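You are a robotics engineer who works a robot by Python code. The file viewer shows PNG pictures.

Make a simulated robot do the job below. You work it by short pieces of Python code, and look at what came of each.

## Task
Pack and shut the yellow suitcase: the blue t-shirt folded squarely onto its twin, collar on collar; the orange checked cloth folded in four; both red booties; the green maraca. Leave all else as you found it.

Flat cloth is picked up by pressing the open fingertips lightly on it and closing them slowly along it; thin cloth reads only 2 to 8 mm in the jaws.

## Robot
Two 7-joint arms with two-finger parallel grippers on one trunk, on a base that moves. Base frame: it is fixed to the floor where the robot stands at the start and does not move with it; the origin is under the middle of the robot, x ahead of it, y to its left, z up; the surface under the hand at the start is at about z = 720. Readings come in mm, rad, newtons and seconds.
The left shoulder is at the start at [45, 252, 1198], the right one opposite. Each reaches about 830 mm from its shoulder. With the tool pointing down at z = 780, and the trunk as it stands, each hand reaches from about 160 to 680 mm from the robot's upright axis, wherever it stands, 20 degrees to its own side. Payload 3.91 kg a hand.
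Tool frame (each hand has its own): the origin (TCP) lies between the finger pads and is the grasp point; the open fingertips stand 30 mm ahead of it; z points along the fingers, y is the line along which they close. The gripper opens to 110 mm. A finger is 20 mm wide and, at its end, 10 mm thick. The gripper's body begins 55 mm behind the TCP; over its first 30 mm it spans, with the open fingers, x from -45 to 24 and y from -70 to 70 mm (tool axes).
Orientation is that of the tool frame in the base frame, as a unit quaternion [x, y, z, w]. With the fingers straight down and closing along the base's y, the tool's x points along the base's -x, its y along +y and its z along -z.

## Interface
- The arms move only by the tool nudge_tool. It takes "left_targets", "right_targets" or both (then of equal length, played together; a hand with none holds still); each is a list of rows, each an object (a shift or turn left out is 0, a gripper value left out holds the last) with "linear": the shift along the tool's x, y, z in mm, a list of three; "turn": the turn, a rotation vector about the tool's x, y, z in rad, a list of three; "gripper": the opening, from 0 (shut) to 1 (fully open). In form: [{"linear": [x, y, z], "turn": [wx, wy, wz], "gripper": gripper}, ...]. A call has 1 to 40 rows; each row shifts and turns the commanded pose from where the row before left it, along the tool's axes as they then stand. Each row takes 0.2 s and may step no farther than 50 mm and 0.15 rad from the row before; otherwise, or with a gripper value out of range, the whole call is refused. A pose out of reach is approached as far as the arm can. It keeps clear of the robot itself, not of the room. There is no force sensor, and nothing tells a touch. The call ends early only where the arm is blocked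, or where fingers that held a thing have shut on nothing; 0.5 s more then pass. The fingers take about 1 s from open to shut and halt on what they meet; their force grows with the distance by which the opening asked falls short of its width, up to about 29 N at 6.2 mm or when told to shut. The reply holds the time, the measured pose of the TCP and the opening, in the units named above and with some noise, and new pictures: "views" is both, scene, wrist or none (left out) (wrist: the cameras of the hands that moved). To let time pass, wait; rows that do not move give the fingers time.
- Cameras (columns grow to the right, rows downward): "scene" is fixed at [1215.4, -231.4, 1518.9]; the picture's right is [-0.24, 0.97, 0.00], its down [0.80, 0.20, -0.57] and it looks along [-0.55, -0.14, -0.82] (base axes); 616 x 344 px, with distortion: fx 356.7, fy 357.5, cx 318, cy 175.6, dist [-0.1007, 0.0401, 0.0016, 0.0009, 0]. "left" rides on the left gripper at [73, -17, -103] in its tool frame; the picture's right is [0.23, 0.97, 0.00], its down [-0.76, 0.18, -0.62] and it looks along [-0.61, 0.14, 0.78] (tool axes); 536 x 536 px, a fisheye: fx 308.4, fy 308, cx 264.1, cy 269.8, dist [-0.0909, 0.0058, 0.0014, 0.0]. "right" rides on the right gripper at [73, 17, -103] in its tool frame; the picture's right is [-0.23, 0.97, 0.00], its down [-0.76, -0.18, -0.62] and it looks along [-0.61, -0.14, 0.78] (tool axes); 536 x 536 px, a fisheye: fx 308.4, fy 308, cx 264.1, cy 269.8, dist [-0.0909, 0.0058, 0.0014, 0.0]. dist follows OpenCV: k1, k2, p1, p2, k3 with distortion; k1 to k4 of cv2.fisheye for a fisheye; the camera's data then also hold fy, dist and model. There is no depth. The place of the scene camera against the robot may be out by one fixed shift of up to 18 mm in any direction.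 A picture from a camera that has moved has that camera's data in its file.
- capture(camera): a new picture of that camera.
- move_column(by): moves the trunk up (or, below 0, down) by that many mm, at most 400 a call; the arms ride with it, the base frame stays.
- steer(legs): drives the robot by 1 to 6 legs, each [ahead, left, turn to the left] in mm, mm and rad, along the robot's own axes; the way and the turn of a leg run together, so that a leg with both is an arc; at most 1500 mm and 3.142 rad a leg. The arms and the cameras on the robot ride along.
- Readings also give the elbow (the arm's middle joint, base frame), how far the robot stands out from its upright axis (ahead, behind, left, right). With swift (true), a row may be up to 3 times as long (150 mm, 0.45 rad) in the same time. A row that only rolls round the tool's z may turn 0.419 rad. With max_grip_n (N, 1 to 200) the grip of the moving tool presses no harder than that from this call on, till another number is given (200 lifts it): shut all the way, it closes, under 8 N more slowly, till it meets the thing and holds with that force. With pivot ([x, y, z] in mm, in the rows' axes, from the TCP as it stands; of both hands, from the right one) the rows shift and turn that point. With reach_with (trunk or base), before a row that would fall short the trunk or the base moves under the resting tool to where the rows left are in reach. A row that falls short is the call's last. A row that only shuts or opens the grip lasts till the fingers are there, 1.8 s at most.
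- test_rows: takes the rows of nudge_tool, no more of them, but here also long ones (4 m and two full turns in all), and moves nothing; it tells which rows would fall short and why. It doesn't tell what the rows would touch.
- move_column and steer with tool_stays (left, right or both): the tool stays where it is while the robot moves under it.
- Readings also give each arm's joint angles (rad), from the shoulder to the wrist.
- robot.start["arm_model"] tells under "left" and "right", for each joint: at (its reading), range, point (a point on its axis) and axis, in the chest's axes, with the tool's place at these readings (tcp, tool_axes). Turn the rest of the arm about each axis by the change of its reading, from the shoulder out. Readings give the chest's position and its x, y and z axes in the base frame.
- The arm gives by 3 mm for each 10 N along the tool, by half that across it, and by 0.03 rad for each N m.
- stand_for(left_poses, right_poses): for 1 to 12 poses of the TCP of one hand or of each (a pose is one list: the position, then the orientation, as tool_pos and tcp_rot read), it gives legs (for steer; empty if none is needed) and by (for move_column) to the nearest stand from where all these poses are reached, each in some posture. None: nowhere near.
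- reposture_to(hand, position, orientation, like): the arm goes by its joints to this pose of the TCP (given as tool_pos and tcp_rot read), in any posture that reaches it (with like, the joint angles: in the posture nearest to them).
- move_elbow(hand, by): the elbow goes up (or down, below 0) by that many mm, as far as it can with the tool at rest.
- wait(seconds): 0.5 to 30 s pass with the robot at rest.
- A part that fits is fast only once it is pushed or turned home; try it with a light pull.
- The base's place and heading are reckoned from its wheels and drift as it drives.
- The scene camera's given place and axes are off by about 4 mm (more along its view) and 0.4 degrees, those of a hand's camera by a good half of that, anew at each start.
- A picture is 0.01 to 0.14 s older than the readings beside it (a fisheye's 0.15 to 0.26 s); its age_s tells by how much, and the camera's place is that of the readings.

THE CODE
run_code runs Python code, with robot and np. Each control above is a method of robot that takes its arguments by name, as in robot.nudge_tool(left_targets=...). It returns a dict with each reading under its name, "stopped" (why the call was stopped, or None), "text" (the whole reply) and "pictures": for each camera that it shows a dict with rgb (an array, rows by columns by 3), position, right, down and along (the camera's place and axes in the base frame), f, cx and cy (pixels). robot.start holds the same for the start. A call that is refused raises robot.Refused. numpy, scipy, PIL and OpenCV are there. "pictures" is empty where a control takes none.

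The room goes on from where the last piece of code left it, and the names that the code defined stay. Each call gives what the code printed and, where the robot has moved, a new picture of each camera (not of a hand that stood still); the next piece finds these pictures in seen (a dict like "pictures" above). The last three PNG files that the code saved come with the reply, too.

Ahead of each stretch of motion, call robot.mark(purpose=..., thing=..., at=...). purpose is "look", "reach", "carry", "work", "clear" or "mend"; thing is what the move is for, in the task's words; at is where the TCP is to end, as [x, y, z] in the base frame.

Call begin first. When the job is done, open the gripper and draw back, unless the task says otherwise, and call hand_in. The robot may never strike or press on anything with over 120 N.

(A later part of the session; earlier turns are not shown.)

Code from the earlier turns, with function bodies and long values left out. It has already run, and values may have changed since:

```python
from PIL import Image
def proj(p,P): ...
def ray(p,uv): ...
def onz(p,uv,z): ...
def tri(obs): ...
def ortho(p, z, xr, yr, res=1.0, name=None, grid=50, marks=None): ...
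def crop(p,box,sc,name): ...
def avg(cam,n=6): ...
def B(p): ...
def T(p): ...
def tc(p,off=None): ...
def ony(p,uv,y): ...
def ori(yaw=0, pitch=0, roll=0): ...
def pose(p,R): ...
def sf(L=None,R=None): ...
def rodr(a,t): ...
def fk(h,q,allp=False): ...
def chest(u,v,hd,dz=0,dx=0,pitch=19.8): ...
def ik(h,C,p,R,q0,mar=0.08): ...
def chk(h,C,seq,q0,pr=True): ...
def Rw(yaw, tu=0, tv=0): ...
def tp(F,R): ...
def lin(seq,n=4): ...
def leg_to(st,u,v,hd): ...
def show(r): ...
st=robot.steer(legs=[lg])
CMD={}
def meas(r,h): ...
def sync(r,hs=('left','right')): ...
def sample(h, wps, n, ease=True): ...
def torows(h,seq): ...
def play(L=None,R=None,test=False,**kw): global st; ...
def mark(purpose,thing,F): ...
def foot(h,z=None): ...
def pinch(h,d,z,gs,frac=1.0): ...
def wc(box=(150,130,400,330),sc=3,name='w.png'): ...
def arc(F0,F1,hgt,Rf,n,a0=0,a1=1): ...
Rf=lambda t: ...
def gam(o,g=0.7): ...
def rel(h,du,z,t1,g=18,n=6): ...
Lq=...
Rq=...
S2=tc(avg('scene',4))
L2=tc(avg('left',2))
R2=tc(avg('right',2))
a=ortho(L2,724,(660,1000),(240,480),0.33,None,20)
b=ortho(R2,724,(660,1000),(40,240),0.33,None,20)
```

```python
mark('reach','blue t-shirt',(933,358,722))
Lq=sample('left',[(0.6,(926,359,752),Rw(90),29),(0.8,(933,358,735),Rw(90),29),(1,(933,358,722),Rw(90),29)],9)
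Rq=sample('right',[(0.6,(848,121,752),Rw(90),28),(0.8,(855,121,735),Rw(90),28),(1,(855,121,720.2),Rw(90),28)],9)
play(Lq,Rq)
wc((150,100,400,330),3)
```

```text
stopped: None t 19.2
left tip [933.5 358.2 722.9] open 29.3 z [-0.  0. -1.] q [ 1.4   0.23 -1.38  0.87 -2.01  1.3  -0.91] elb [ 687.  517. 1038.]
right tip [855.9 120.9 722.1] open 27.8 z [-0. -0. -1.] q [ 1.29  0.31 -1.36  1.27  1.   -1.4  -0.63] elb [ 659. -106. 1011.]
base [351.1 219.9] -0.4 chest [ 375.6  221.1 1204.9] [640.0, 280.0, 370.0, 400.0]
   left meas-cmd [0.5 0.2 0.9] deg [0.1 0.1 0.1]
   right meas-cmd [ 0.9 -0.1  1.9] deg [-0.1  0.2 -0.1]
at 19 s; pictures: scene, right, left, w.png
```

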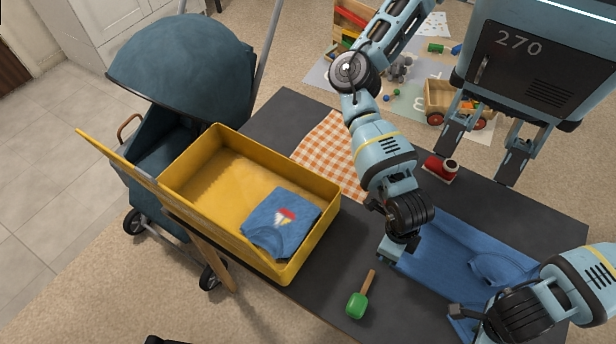

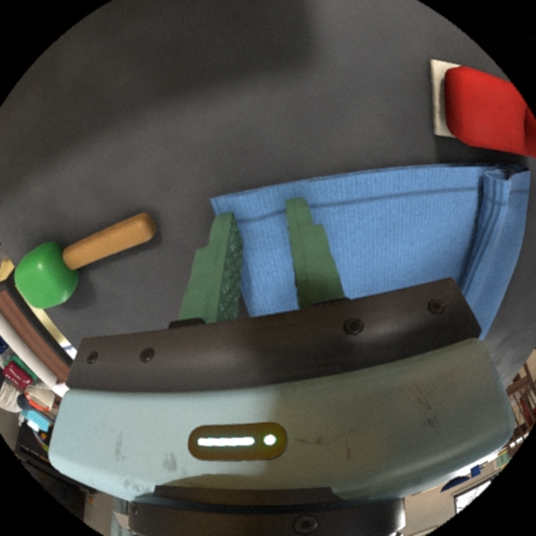

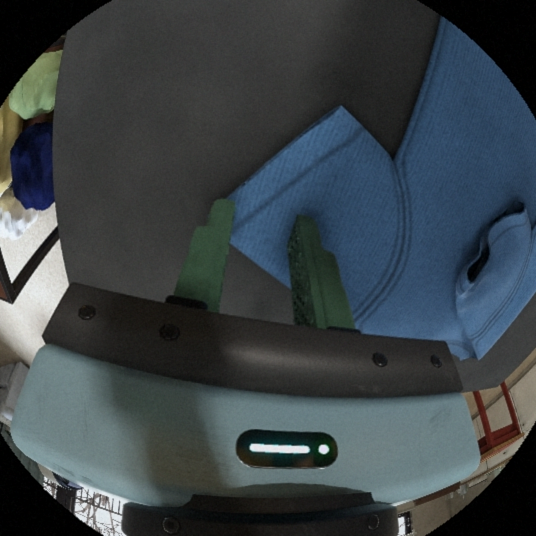

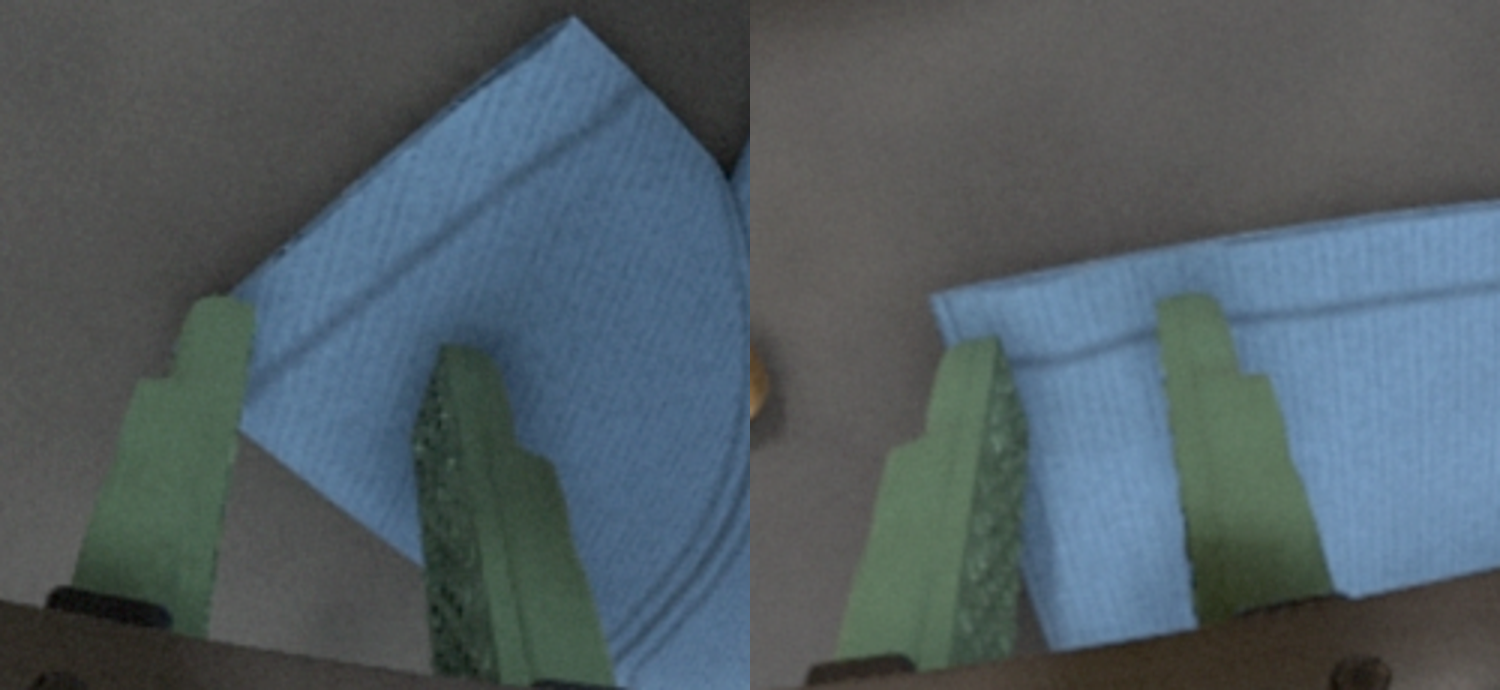

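```python
def pinch(h,d,z,gs=None,frac=1.0,gend=4):
    F,R,g=CMD[h]; d=np.array(d,float); out=[]
    if gs is None: gs=[float(x) for x in np.linspace(g,13,max(2,int((g-13)//3.8))+1)[1:]]+[0]
    prev=None
    for gi in gs+[0,0]:
        Fi=F+d*frac*(g-max(gi,gend))/2; Fi[2]=z; out.append((Fi,R,prev)); prev=gi
    return out
mark('work','blue t-shirt',(920,358,722))
gs=[25,21,17,13,0]
play(pinch('left',(-1,0,0),721.2,gs),pinch('right',(-1,0,0),720.3,gs))
wc((150,100,400,330),3)
```

```text
stopped: None t 25.9
left tip [920.7 357.1 722.5] open 0.0 z [ 0.   -0.01 -1.  ] q [ 1.38  0.27 -1.38  0.97 -2.02  1.31 -0.85] elb [ 682.  531. 1034.]
right tip [843.9 122.  722.3] open 4.9 z [-0.  0. -1.] q [ 1.27  0.33 -1.36  1.33  0.99 -1.41 -0.6 ] elb [ 655. -113. 1008.]
base [351.1 219.9] -0.4 chest [ 375.4  221.1 1204.9] [630.0, 280.0, 390.0, 400.0]
   left meas-cmd [ 0.2 -0.9  1.3] deg [-0.3 -0.1 -0.1]
   right meas-cmd [0.9 1.  2. ] deg [ 0.1  0.2 -0. ]
at 26 s; pictures: scene, right, left, w.png
```

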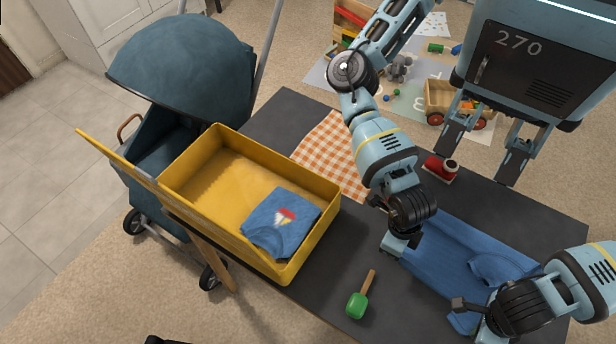

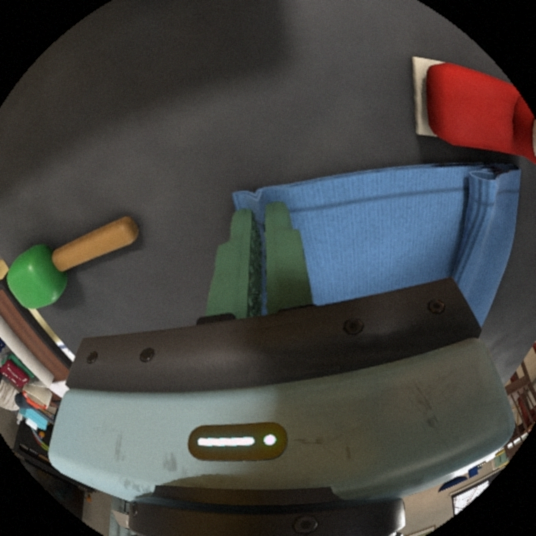

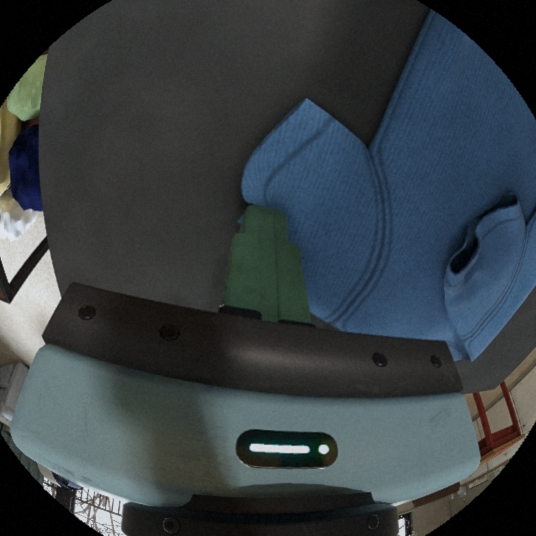

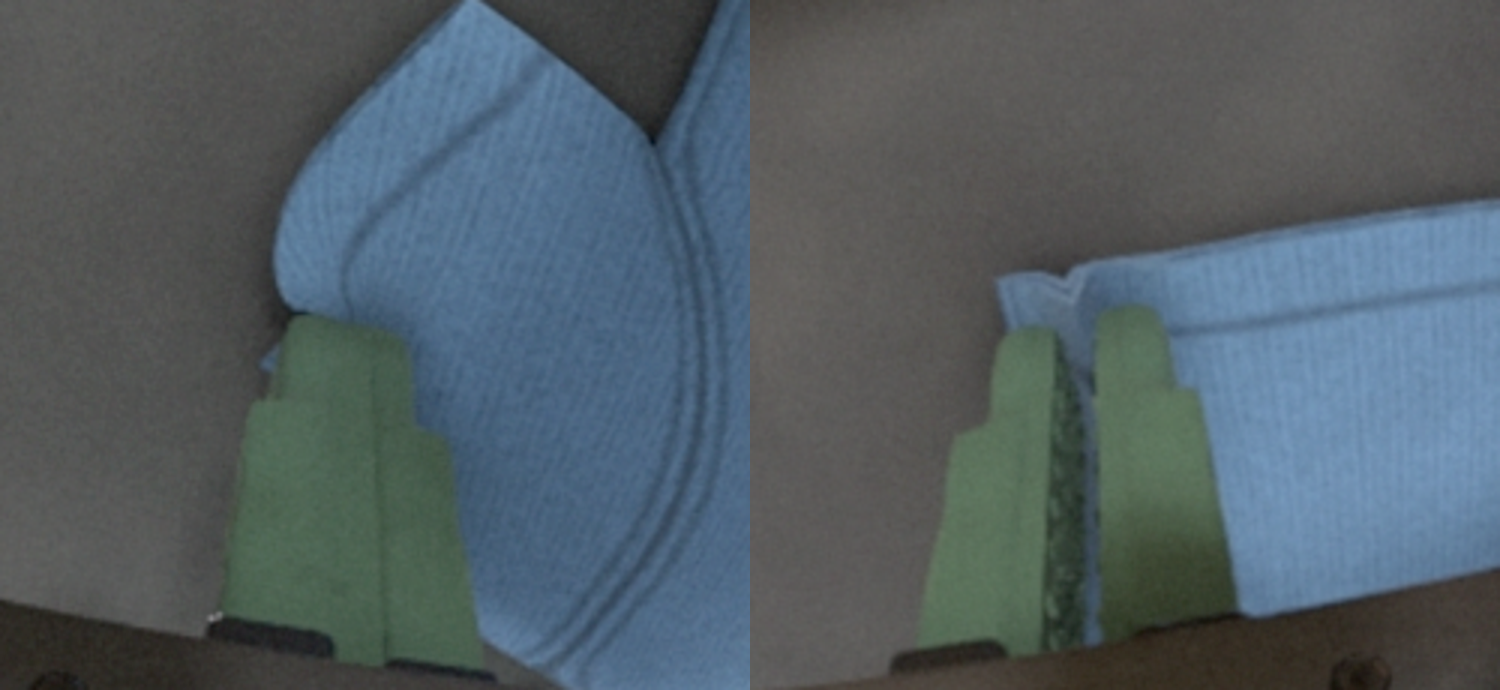

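```python
mark('mend','blue t-shirt',(920,355,738))
play([((920.5,358,728),Rw(90),None),((920.5,357,736),Rw(90),None),((920,356,740),Rw(90),34),((920,355,740),Rw(90),None)],None)
L2=tc(avg('left',2))
Image.fromarray(gam(ortho(L2,724,(820,1000),(270,450),0.25,None,20,foot('left')))).save('o2.png')
crop(L2,(150,60,400,330),4,'c.png')
```

```text
stopped: None t 27.1
left tip [921.3 354.9 740.4] open 33.9 z [ 0. -0. -1.] q [ 1.4   0.29 -1.38  1.03 -2.01  1.34 -0.82] elb [ 684.  537. 1041.]
right tip [844.  122.  722.3] open 4.9 z [-0.  0. -1.] q [ 1.27  0.33 -1.36  1.33  0.99 -1.41 -0.6 ] elb [ 655. -113. 1008.]
base [351.1 219.9] -0.4 chest [ 375.7  221.2 1204.9] [630.0, 280.0, 390.0, 400.0]
   left meas-cmd [ 1.3 -0.1  0.4] deg [-0.1 -0.2 -0. ]
at 27 s; pictures: scene, left, o2.png, c.png
```

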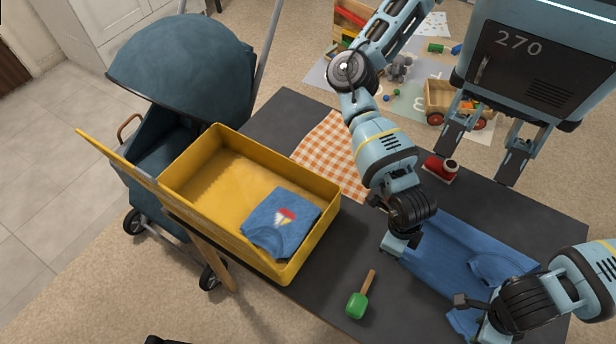

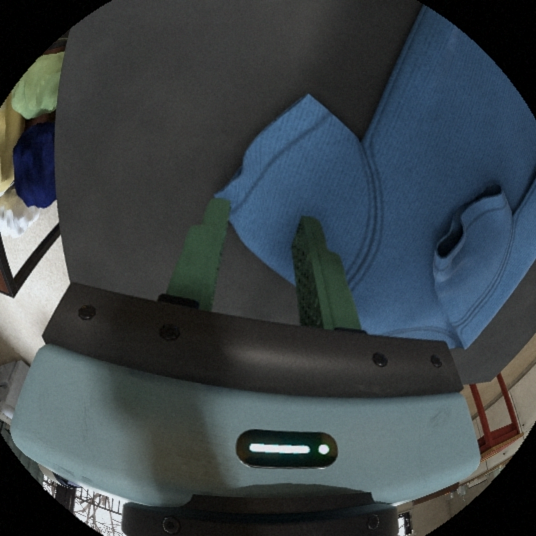

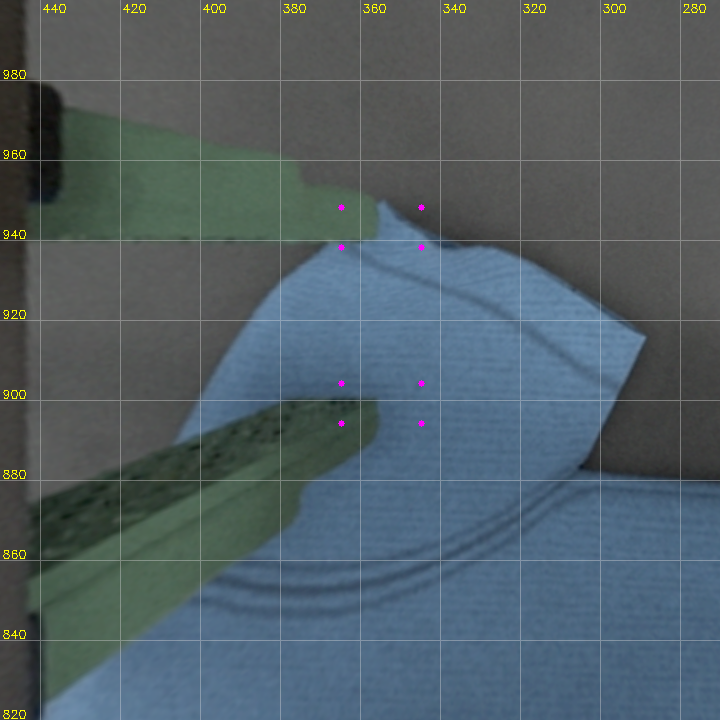

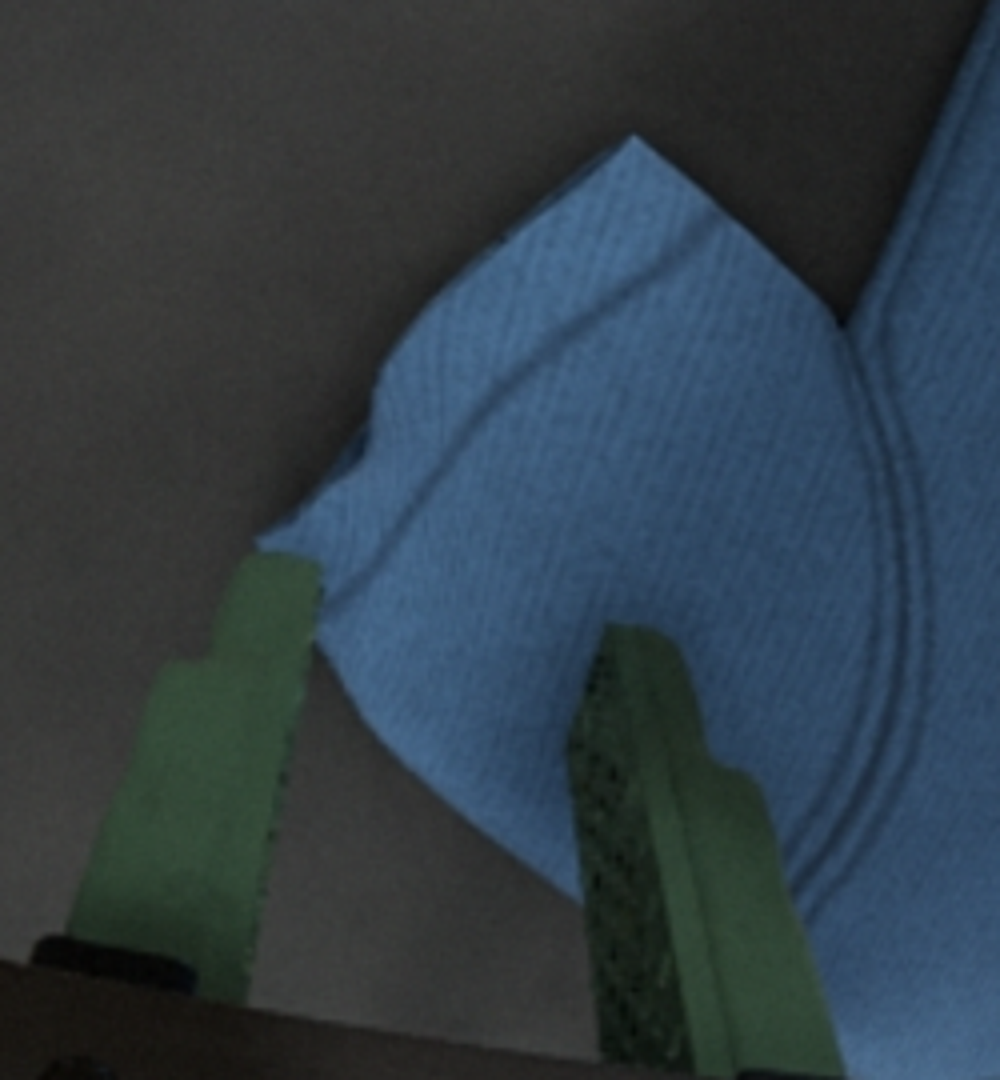

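```python
mark('mend','blue t-shirt',(912,353,722))
Lq=sample('left',[(1,(916.5,353,719.5),Rw(90),None)],4)
sv=CMD['left']; CMD['left']=[np.array([916.5,353,719.5]),Rw(90),34]
Lq+=pinch('left',(-1,0,0),719.5,[30,26,22,18,14,0],frac=0.45); CMD['left']=sv
play(Lq,None)
crop(robot.capture(camera='left')['pictures']['left'],(150,60,400,330),4,'c.png')
```

```text
stopped: None t 35.3
left tip [911.1 353.  722.2] open 4.6 z [ 0.01  0.   -1.  ] q [ 1.37  0.29 -1.4   1.03 -2.04  1.31 -0.81] elb [ 680.  537. 1032.]
right tip [843.9 122.  722.3] open 4.9 z [-0.  0. -1.] q [ 1.27  0.33 -1.36  1.33  0.99 -1.41 -0.6 ] elb [ 655. -113. 1008.]
base [351.1 219.9] -0.4 chest [ 375.3  221.  1204.9] [620.0, 280.0, 390.0, 400.0]
   left meas-cmd [1.3 0.  2.7] deg [ 0.1 -0.3 -0.2]
at 35 s; pictures: scene, left, c.png
```

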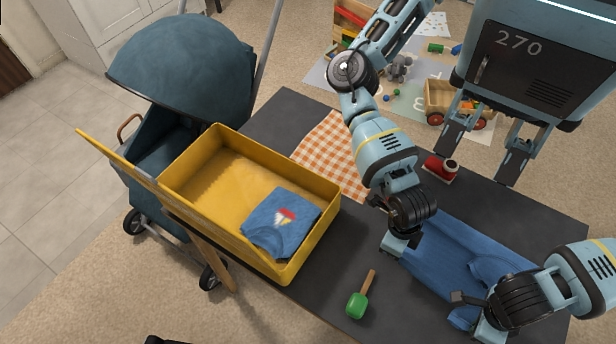

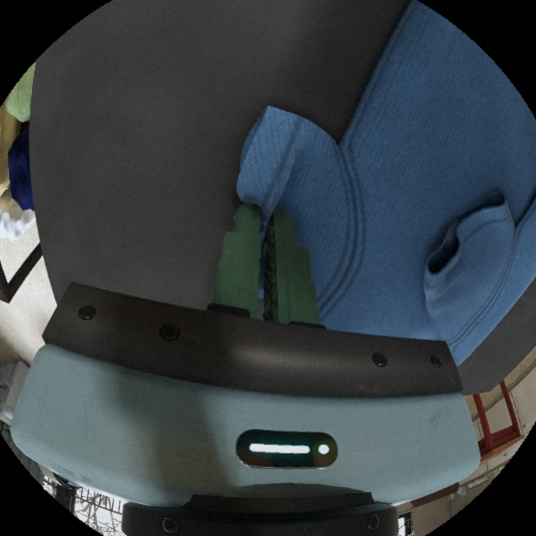

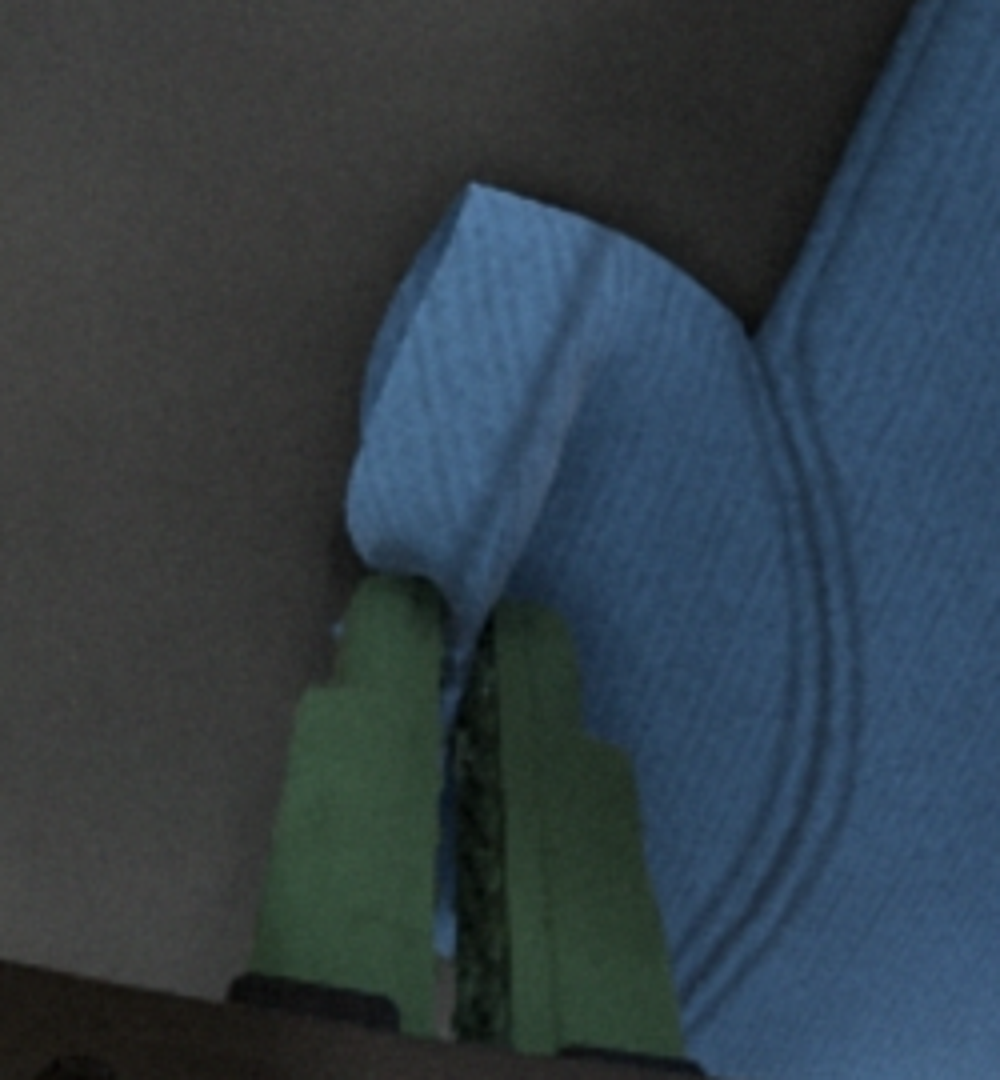

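```python
S2=tc(avg('scene',4)); L2=tc(avg('left',2)); R2=tc(avg('right',2))
a=ortho(L2,724,(660,1000),(240,480),0.4,None,20)
b=ortho(S2,724,(660,1000),(80,480),0.4,None,20)
Image.fromarray(gam(np.hstack([a,b]))).save('o2.png')
```

```text
at 35 s; pictures: o2.png
```

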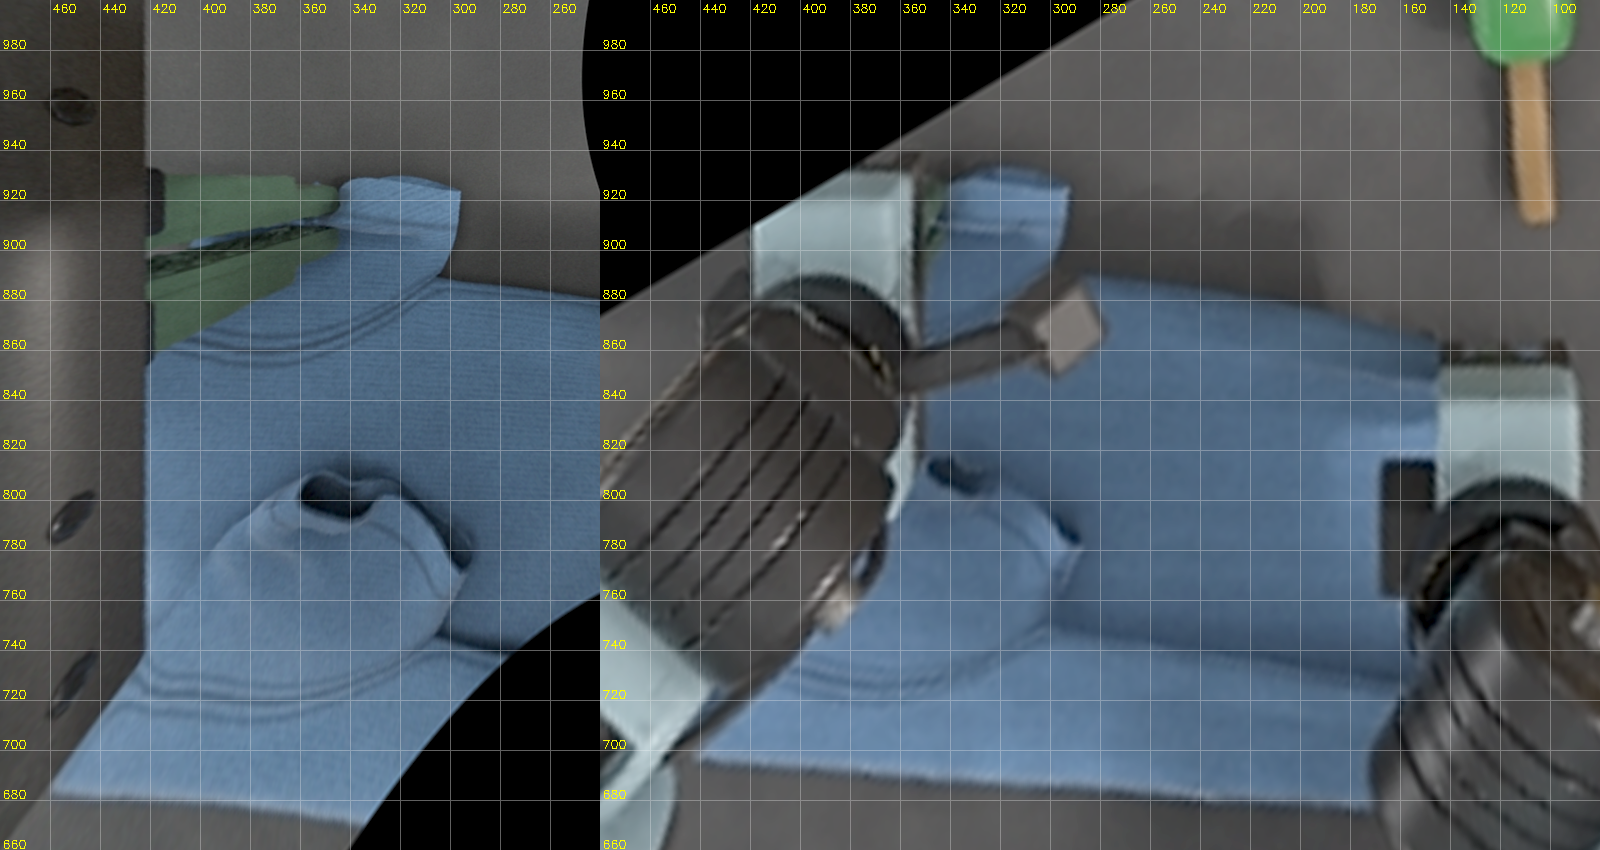

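```python
A0L=CMD['left'][0].copy();A0R=CMD['right'][0].copy(); A0L[2]=722;A0R[2]=722
mark('work','blue t-shirt',(758,357,748))
Lq=arc(A0L,(758,357,748),56,lambda t:Rw(90,35*t),15); Rq=arc(A0R,(792,123,737),17,lambda t:Rw(90,28*t),15)
play(Lq,Rq,test=True)
play(Lq,Rq)
S2=tc(avg('scene',4))
Image.fromarray(gam(ortho(S2,728,(640,920),(80,480),0.33,None,20))).save('o2.png'); wc((100,40,480,320),2)
```

```text
left 15 rows; max step 15.9 mm 0.041 rad
right 15 rows; max step 6.1 mm 0.033 rad
every row is in reach
stopped: None t 38.9
left tip [759.3 357.8 749.1] open 4.3 z [ 0.58 -0.   -0.82] q [ 1.66  0.5  -2.26  2.08 -2.87  1.3   0.55] elb [ 686.  609. 1101.]
right tip [792.1 122.7 736.4] open 4.6 z [ 0.47 -0.   -0.88] q [ 1.14  0.52 -1.52  1.87  0.34 -1.38 -0.11] elb [ 610. -170.  986.]
base [351.1 219.9] -0.4 chest [ 375.7  221.1 1205.2] [450.0, 280.0, 470.0, 450.0]
   left meas-cmd [1.3 0.8 1.1] deg [-0.1 -0.4 -0.3]
   right meas-cmd [ 0.1 -0.3 -0.6] deg [-0.1  0.1  0. ]
at 39 s; pictures: scene, right, left, o2.png, w.png
```

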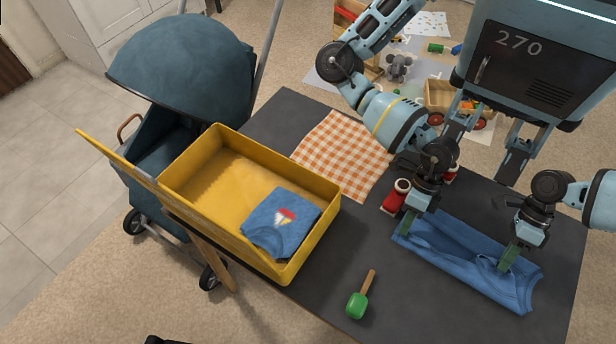

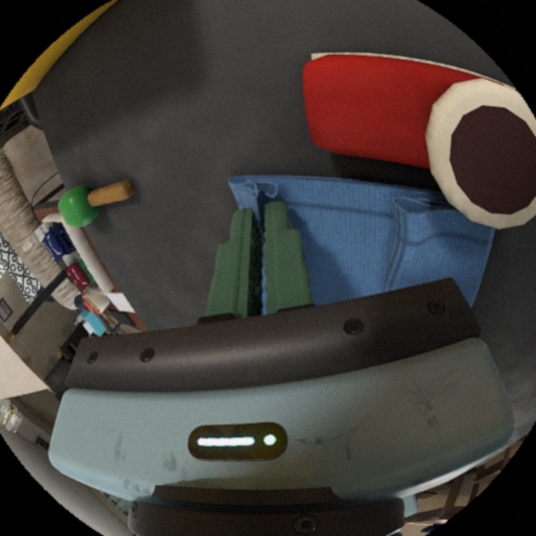

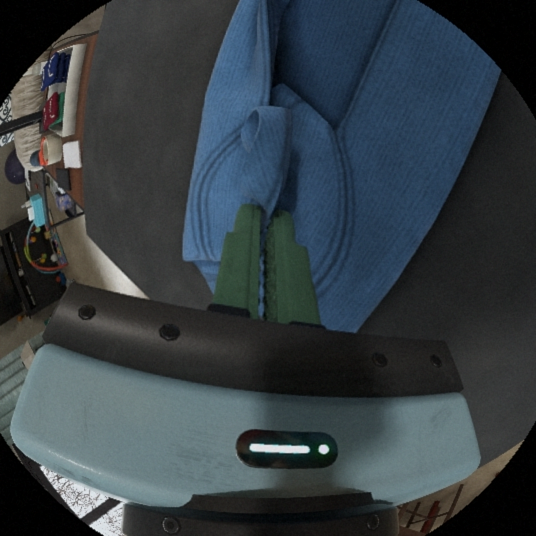

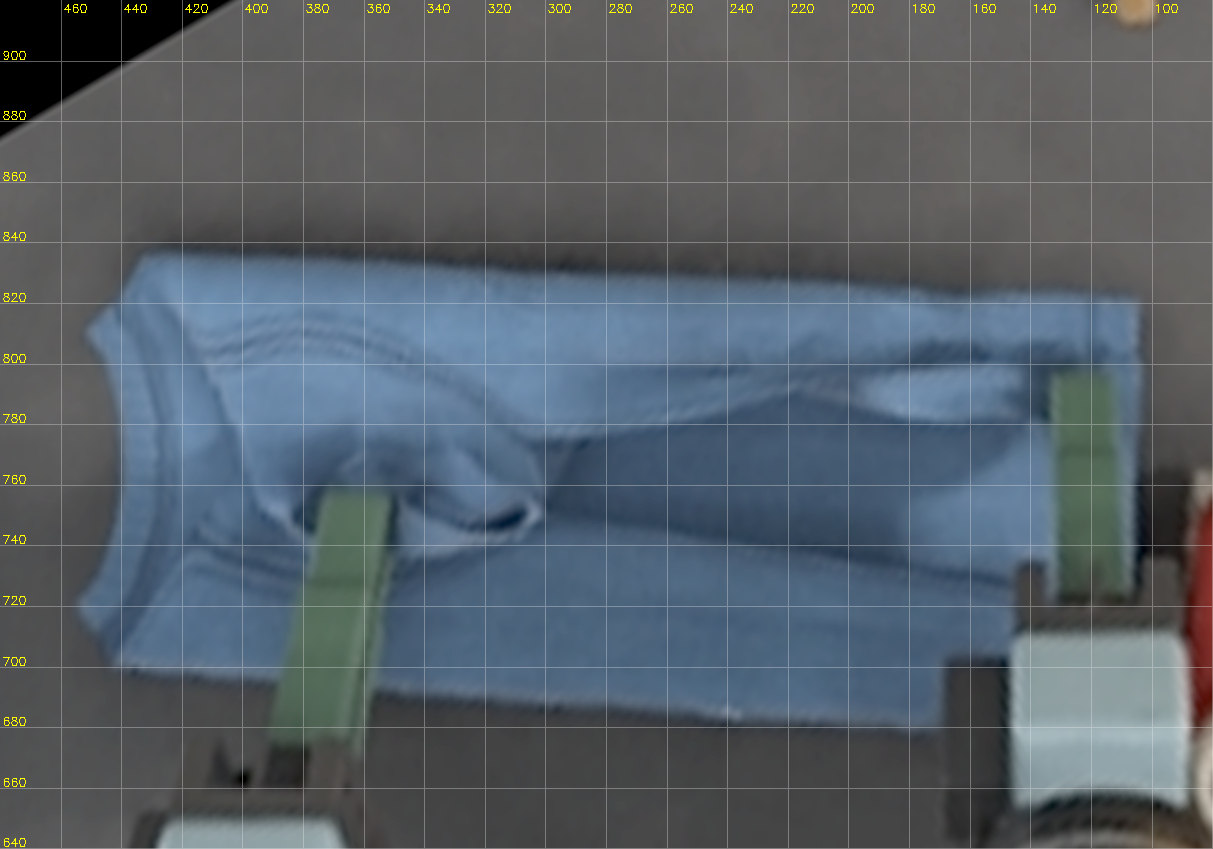

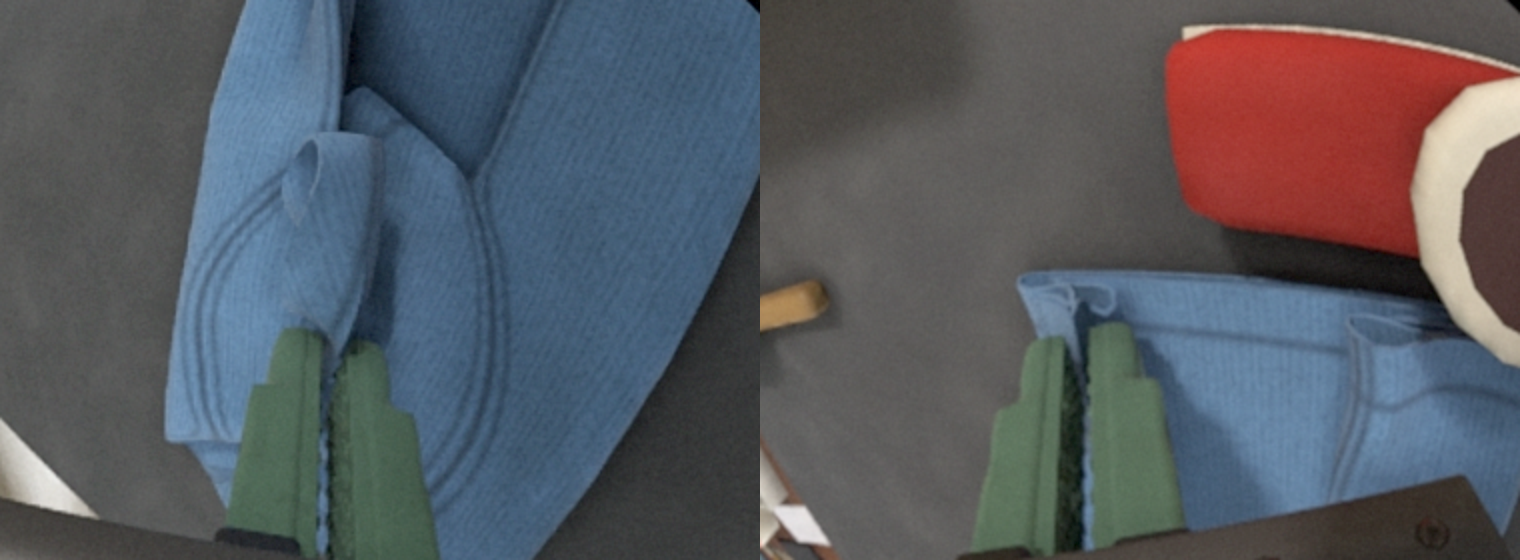

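```python
mark('clear','blue t-shirt',(690,357,780))
Lq=[((757,357,748),Rw(90,34),None),((757,357,748),Rw(90,32),18),((757,357,748),Rw(90,30),None)]+[((757-du,357,z),Rw(90,t),None) for du,z,t in[(6,746,27),(15,744,23),(26,742,19),(38,742,15),(50,746,11),(58,760,6),(62,782,2)]]
Rq=[((786,123,737),Rw(90,27),None),((785,123,738),Rw(90,25),18),((785,123,738),Rw(90,24),None)]+[((785-du,123,z),Rw(90,t),None) for du,z,t in[(6,736,22),(14,734,19),(24,733,16),(34,734,13),(42,741,10),(48,758,6),(50,780,2)]]
play(Lq,Rq)
S2=tc(avg('scene',4)); L2=tc(avg('left',2)); R2=tc(avg('right',2))
Image.fromarray(gam(ortho(S2,728,(640,920),(80,480),0.33,None,20))).save('o.png')
a=ortho(L2,728,(640,880),(220,480),0.33,None,20)
b=ortho(R2,728,(640,880),(40,280),0.33,None,20)
Image.fromarray(gam(np.hstack([a,b]))).save('o2.png')
```

```text
stopped: None t 41.7
left tip [695.6 356.8 782.6] open 18.3 z [ 0.04 -0.   -1.  ] q [ 1.85  0.55 -2.17  2.11 -2.03  1.07  0.14] elb [ 693.  622. 1160.]
right tip [734.8 123.1 780. ] open 17.7 z [ 0.03  0.   -1.  ] q [ 1.23  0.51 -1.39  1.91  0.93 -1.59 -0.24] elb [ 631. -170. 1009.]
base [351.1 219.9] -0.4 chest [ 376.   221.4 1204.1] [440.0, 280.0, 480.0, 450.0]
   left meas-cmd [ 0.6 -0.2  0.6] deg [-0.1 -0.2 -0.2]
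   right meas-cmd [-0.2  0.1  0. ] deg [ 0.1  0.4 -0. ]
at 42 s; pictures: scene, right, left, o.png, o2.png
```

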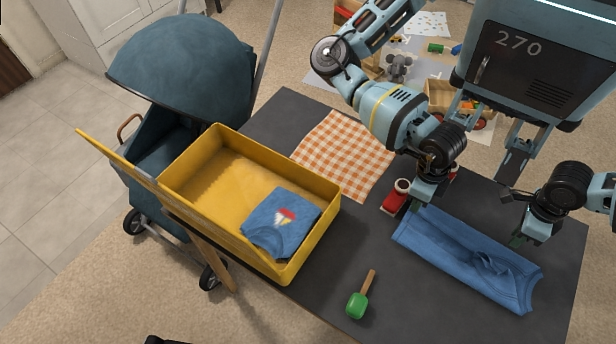

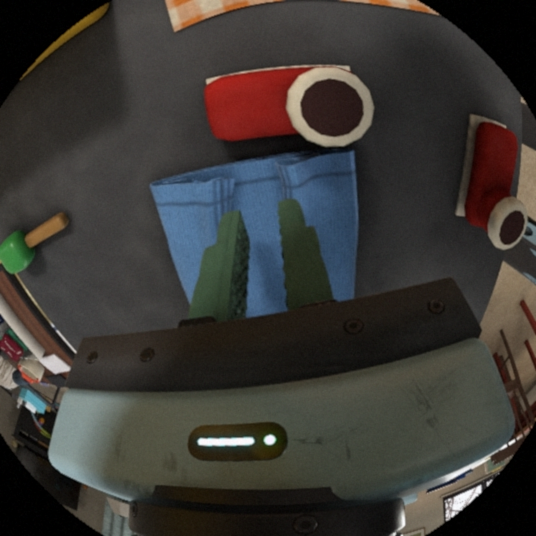

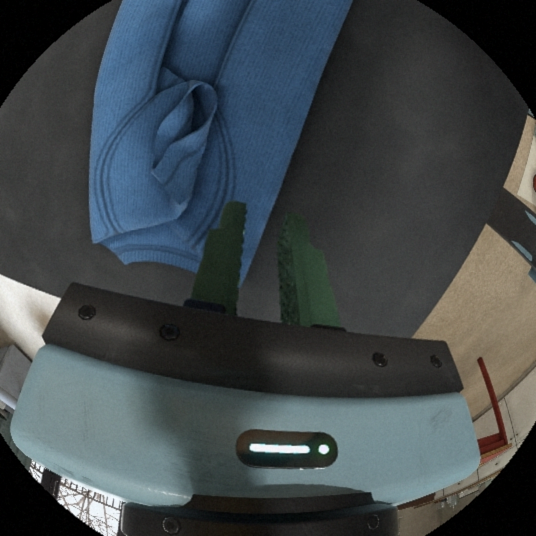

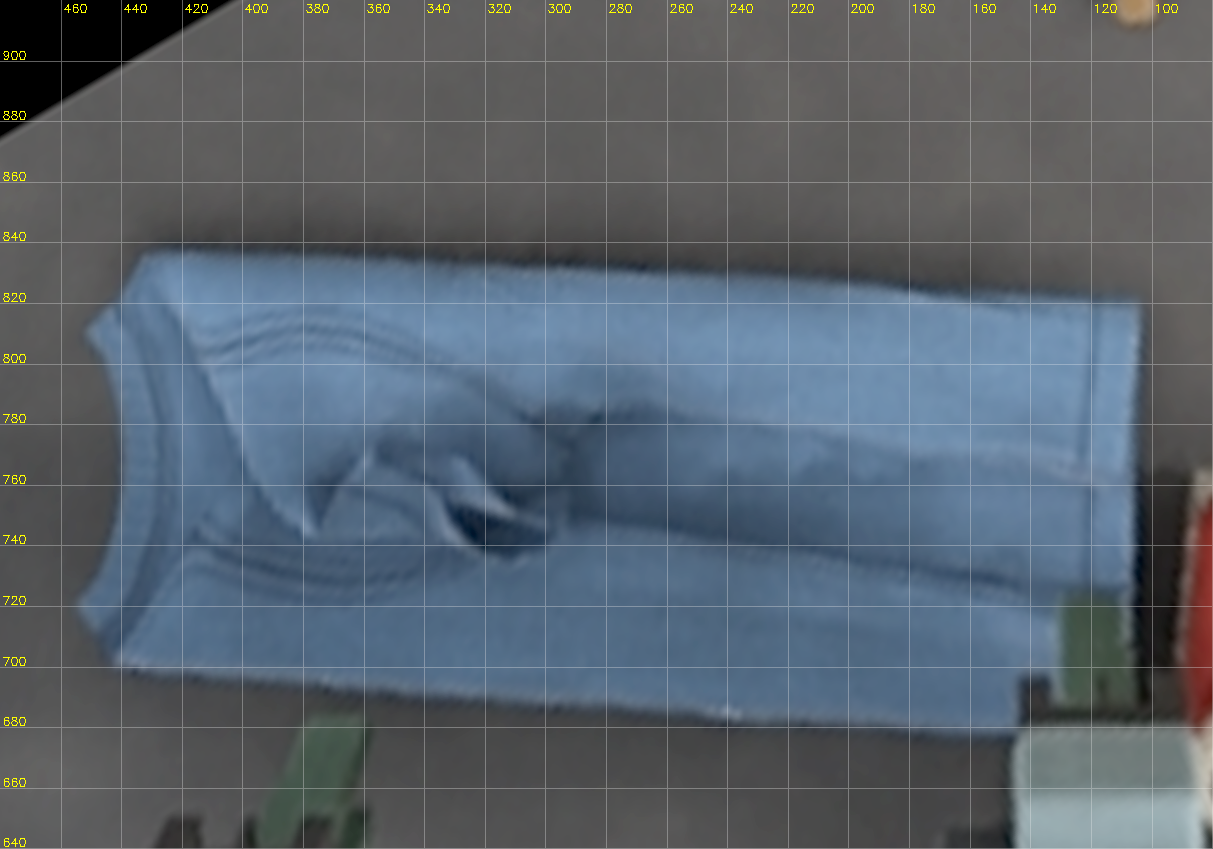

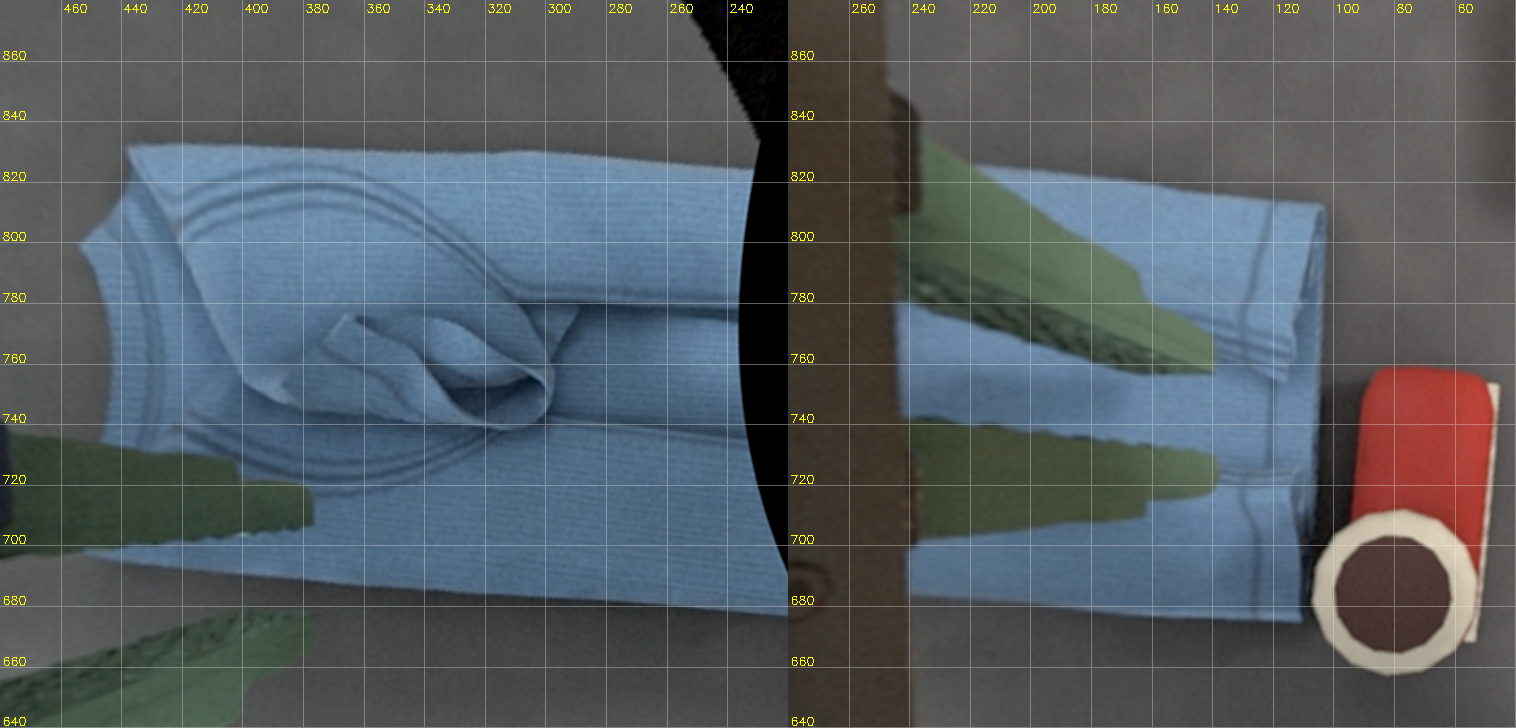

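```python
qL=np.array(st['left_joint angles']);qR=np.array(st['right_joint angles'])
C=chest(351,220,-0.4)
Ls=[tp((750,250,790),Rw(135)),tp((799,132,722),Rw(177)),tp((806,270,830),Rw(177,0,-15)),tp((814,398,750),Rw(177,0,-32)),tp((808,288,725),Rw(177)),tp((808,288,900),Rw(177))]
Rs=[tp((710,132,790),Rw(45)),tp((692,135,722),Rw(-3)),tp((700,270,830),Rw(-3,0,-15)),tp((708,398,750),Rw(-3,0,-32)),tp((702,292,725),Rw(-3)),tp((702,292,900),Rw(-3))]
chk('left',C,Ls,qL); chk('right',C,Rs,qR)
print()
for (u,v,hd) in((360,0,0),(360,50,-10),(380,-40,0)):
    print(u,v,hd);C=chest(u,v,hd)
    chk('left',C,[tp((900,-90,1020),Rw(270,20)),tp((1020,-90,905),Rw(270,30)),tp((930,-90,820),Rw(270,30)),tp((855,-90,760),Rw(270,10))],np.array([1.4,0.3,-1.4,1.2,-2,1.3,2.2]))
    chk('right',C,[tp((900,-195,1020),Rw(90,20)),tp((1020,-195,905),Rw(90,30)),tp((930,-195,820),Rw(90,30)),tp((855,-195,760),Rw(90,10))],qR)
```

```text
l [750. 250. 820.] err 0.0 0.0 [ 1.76  0.27 -1.96  1.74 -1.81  1.18  0.77] elbow [ 717.  530. 1135.]
l [799. 132. 752.] err 0.0 0.0 [ 1.54 -0.15 -1.9   1.03 -1.77  1.16  1.23] elbow [ 692.  392. 1070.]
l [806.  277.8 859. ] err 0.0 0.0 [ 1.7   0.49 -1.76  1.72 -1.72  1.06  1.2 ] elbow [ 694.  602. 1128.]
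l [814.  413.9 775.4] err 0.0 0.0 [ 1.39  0.84 -1.61  1.56 -1.42  0.79  0.46] elbow [ 606.  698. 1073.]
l [808. 288. 755.] err 0.0 0.0 [ 1.54  0.32 -1.82  1.45 -1.91  1.18  1.2 ] elbow [ 694.  546. 1071.]
l [808. 288. 930.] err 0.0 0.0 [ 1.81  0.42 -1.67  1.74 -1.69  1.44  1.29] elbow [ 709.  577. 1162.]
r [710. 132. 820.] err 0.0 0.0 [ 1.09  0.46 -1.24  1.97  0.86 -1.74  0.52] elbow [ 607. -157.  976.]
r [692. 135. 752.] err 0.0 0.0 [ 0.83  0.4  -1.12  1.87  0.61 -1.71  1.2 ] elbow [ 550. -138.  924.]
r [700.  277.8 859. ] err 0.0 0.0 [ 1.37 -0.07 -1.49  1.55  1.02 -1.93  1.62] elbow [ 674.   20. 1029.]
r [708.  413.9 775.4] err 63.9 17.3 [ 1.25 -0.32 -1.57  1.13  0.82 -1.75  1.5 ] elbow [ 632.  100. 1008.]
r [702. 292. 755.] err 0.0 0.0 [ 1.17  0.01 -1.5   1.47  0.82 -1.55  1.48] elbow [636.  -8. 973.]
r [702. 292. 930.] err 0.0 0.0 [ 1.37 -0.01 -1.29  1.75  1.06 -1.9   1.64] elbow [ 680.   -3. 1033.]

360 0 0
l [ 889.7  -90.  1048.2] err 0.0 0.0 [ 1.79 -0.08 -1.31  1.31 -2.11  1.71  2.85] elbow [ 729.  197. 1164.]
l [1005.  -90.  931.] err 0.0 0.0 [ 1.68 -0.25 -1.46  0.7  -2.3   1.21  2.62] elbow [ 708.  142. 1126.]
l [915. -90. 846.] err 0.0 0.0 [ 1.48 -0.1  -1.54  1.13 -2.51  1.31  2.92] elbow [ 699.  190. 1059.]
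l [849.8 -90.  789.5] err 0.0 0.0 [ 1.37 -0.12 -1.48  1.07 -2.28  1.38  2.79] elbow [ 682.  182. 1031.]
r [ 889.7 -195.  1048.2] err 0.0 0.0 [ 1.63  0.69 -1.12  1.87  1.12 -1.72 -0.54] elbow [ 667. -444. 1134.]
r [1005. -195.  931.] err 0.0 0.0 [ 1.51  0.55 -1.24  1.43  0.82 -1.27 -0.7 ] elbow [ 680. -401. 1089.]
r [ 915. -195.  846.] err 0.0 0.0 [ 1.3   0.68 -1.31  1.73  0.63 -1.24 -0.48] elbow [ 633. -438. 1045.]
r [ 849.8 -195.   789.5] err 0.0 0.0 [ 1.25  0.66 -1.32  1.67  0.89 -1.35 -0.56] elbow [ 627. -432. 1030.]
360 50 -10
l [ 889.7  -90.  1048.2] err 0.0 0.0 [ 1.71 -0.02 -1.2   1.34 -2.22  1.82  2.92] elbow [ 761.  200. 1142.]
l [1005.  -90.  931.] err 0.0 0.0 [ 1.63 -0.12 -1.35  0.83 -2.42  1.32  2.72] elbow [ 743.  169. 1111.]
l [915. -90. 846.] err 0.0 0.0 [ 1.36 -0.04 -1.34  1.17 -2.69  1.44  2.92] elbow [ 719.  201. 1030.]
l [849.8 -90.  789.5] err 0.0 0.0 [ 1.26 -0.07 -1.26  1.1  -2.47  1.49  2.83] elbow [ 699.  194. 1004.]
r [ 889.7 -195.  1048.2] err 0.0 0.0 [ 1.67  0.56 -1.15  1.7   1.12 -1.65 -0.73] elbow [ 617. -406. 1138.]
r [1005. -195.  931.] err 0.0 0.0 [ 1.56  0.36 -1.26  1.2   0.88 -1.19 -0.91] elbow [ 641. -347. 1094.]
r [ 915. -195.  846.] err 0.0 0.0 [ 1.35  0.54 -1.31  1.55  0.69 -1.16 -0.69] elbow [ 586. -393. 1043.]
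r [ 849.8 -195.   789.5] err 0.0 0.0 [ 1.31  0.52 -1.34  1.49  0.93 -1.32 -0.78] elbow [ 581. -387. 1030.]
380 -40 0
l [ 889.7  -90.  1048.2] err 0.0 0.0 [ 1.76  0.05 -1.29  1.52 -2.1   1.76  2.92] elbow [ 752.  201. 1153.]
l [1005.  -90.  931.] err 0.0 0.0 [ 1.65 -0.04 -1.46  1.05 -2.34  1.31  2.73] elbow [ 741.  168. 1113.]
l [915. -90. 846.] err 0.0 0.0 [ 1.4   0.05 -1.46  1.37 -2.6   1.41  2.92] elbow [ 713.  198. 1036.]
l [849.8 -90.  789.5] err 0.0 0.0 [ 1.3   0.03 -1.42  1.31 -2.37  1.47  2.83] elbow [ 696.  192. 1008.]
r [ 889.7 -195.  1048.2] err 0.0 0.0 [ 1.64  0.61 -1.14  1.92  1.11 -1.77 -0.42] elbow [ 701. -461. 1131.]
r [1005. -195.  931.] err 0.0 0.0 [ 1.52  0.5  -1.28  1.5   0.79 -1.33 -0.59] elbow [ 706. -427. 1087.]
r [ 915. -195.  846.] err 0.0 0.0 [ 1.31  0.61 -1.36  1.77  0.58 -1.31 -0.37] elbow [ 663. -459. 1039.]
r [ 849.8 -195.   789.5] err 0.0 0.0 [ 1.25  0.59 -1.36  1.72  0.85 -1.39 -0.45] elbow [ 655. -454. 1023.]
at 42 s; pictures: none, as the robot has not moved
```

```python
for (u,v,hd) in((351,220,-0.4),(380,220,0),(380,270,0),(380,300,-5),(385,320,-15),(390,350,-20)):
    C=chest(u,v,hd); out=[]
    for t in(0,-10,-20,-30):
        out.append(round(chk('right',C,[tp((692,135,722),Rw(-3)),tp((700,270,830),Rw(-3,0,t/2)),tp((708,398,750),Rw(-3,0,t)),tp((711,445,750),Rw(-3,0,t/3))],qR,False),1))
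    print((u,v,hd),out,'left',round(chk('left',C,Ls,qL,False),1))
```

```text
(351, 220, -0.4) [np.float64(45.7), np.float64(57.5), np.float64(72.9), np.float64(108.7)] left 0.0
(380, 220, 0) [np.float64(38.8), np.float64(50.8), np.float64(66.5), np.float64(102.5)] left 0.0
(380, 270, 0) [np.float64(0.0), np.float64(3.7), np.float64(19.5), np.float64(55.2)] left 0.0
(380, 300, -5) [np.float64(0.0), np.float64(0.1), np.float64(15.3), np.float64(50.5)] left 0.0
(385, 320, -15) [np.float64(15.2), np.float64(26.8), np.float64(41.1), np.float64(75.2)] left 0.0
(390, 350, -20) [np.float64(8.8), np.float64(20.2), np.float64(33.7), np.float64(66.8)] left 0.0
at 42 s; pictures: none, as the robot has not moved
```

```python
for (u,v,hd) in((351,300,0),(351,320,0),(370,320,0),(370,340,0),(370,360,0),(370,360,-5),(370,400,-10),(370,300,8)):
    C=chest(u,v,hd); out=[]
    for t in(-10,-20,-30):
        out.append(round(chk('right',C,[tp((692,135,722),Rw(-3)),tp((700,270,830),Rw(-3,0,t/2)),tp((708,398,750),Rw(-3,0,t)),tp((711,435,750),Rw(-3,0,t/3))],qR,False),1))
    print((u,v,hd),[float(o) for o in out],'left',round(chk('left',C,Ls,qL,False),1))
```

```text
(351, 300, 0) [0.0, 0.0, 32.2] left 26.0
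(351, 320, 0) [0.0, 0.0, 13.7] left 43.0
(370, 320, 0) [0.0, 0.0, 9.7] left 35.4
(370, 340, 0) [0.0, 0.0, 0.0] left 53.0
(370, 360, 0) [0.0, 0.0, 0.0] left 70.8
(370, 360, -5) [0.0, 0.0, 0.0] left 44.2
(370, 400, -10) [0.0, 0.0, 0.0] left 53.4
(370, 300, 8) [0.0, 0.0, 0.0] left 60.1
at 42 s; pictures: none, as the robot has not moved
```

```python
YL,YR=177,-3
Lq=sample('left',[(0.35,(770,300,800),Rw(122),24),(0.72,(799,160,785),Rw(166),30),(0.88,(799,134,755),Rw(YL),30),(1,(799,133,738),Rw(YL),30)],18)
Rq=sample('right',[(0.3,(705,134,788),Rw(55),24),(0.72,(692,136,775),Rw(YR),30),(1,(692,135,738),Rw(YR),30)],18)
r=play(Lq,Rq,test=True)
```

```text
left 18 rows; max step 33.1 mm 0.148 rad
right 18 rows; max step 7.4 mm 0.172 rad
every row is in reach
at 42 s; pictures: scene
```

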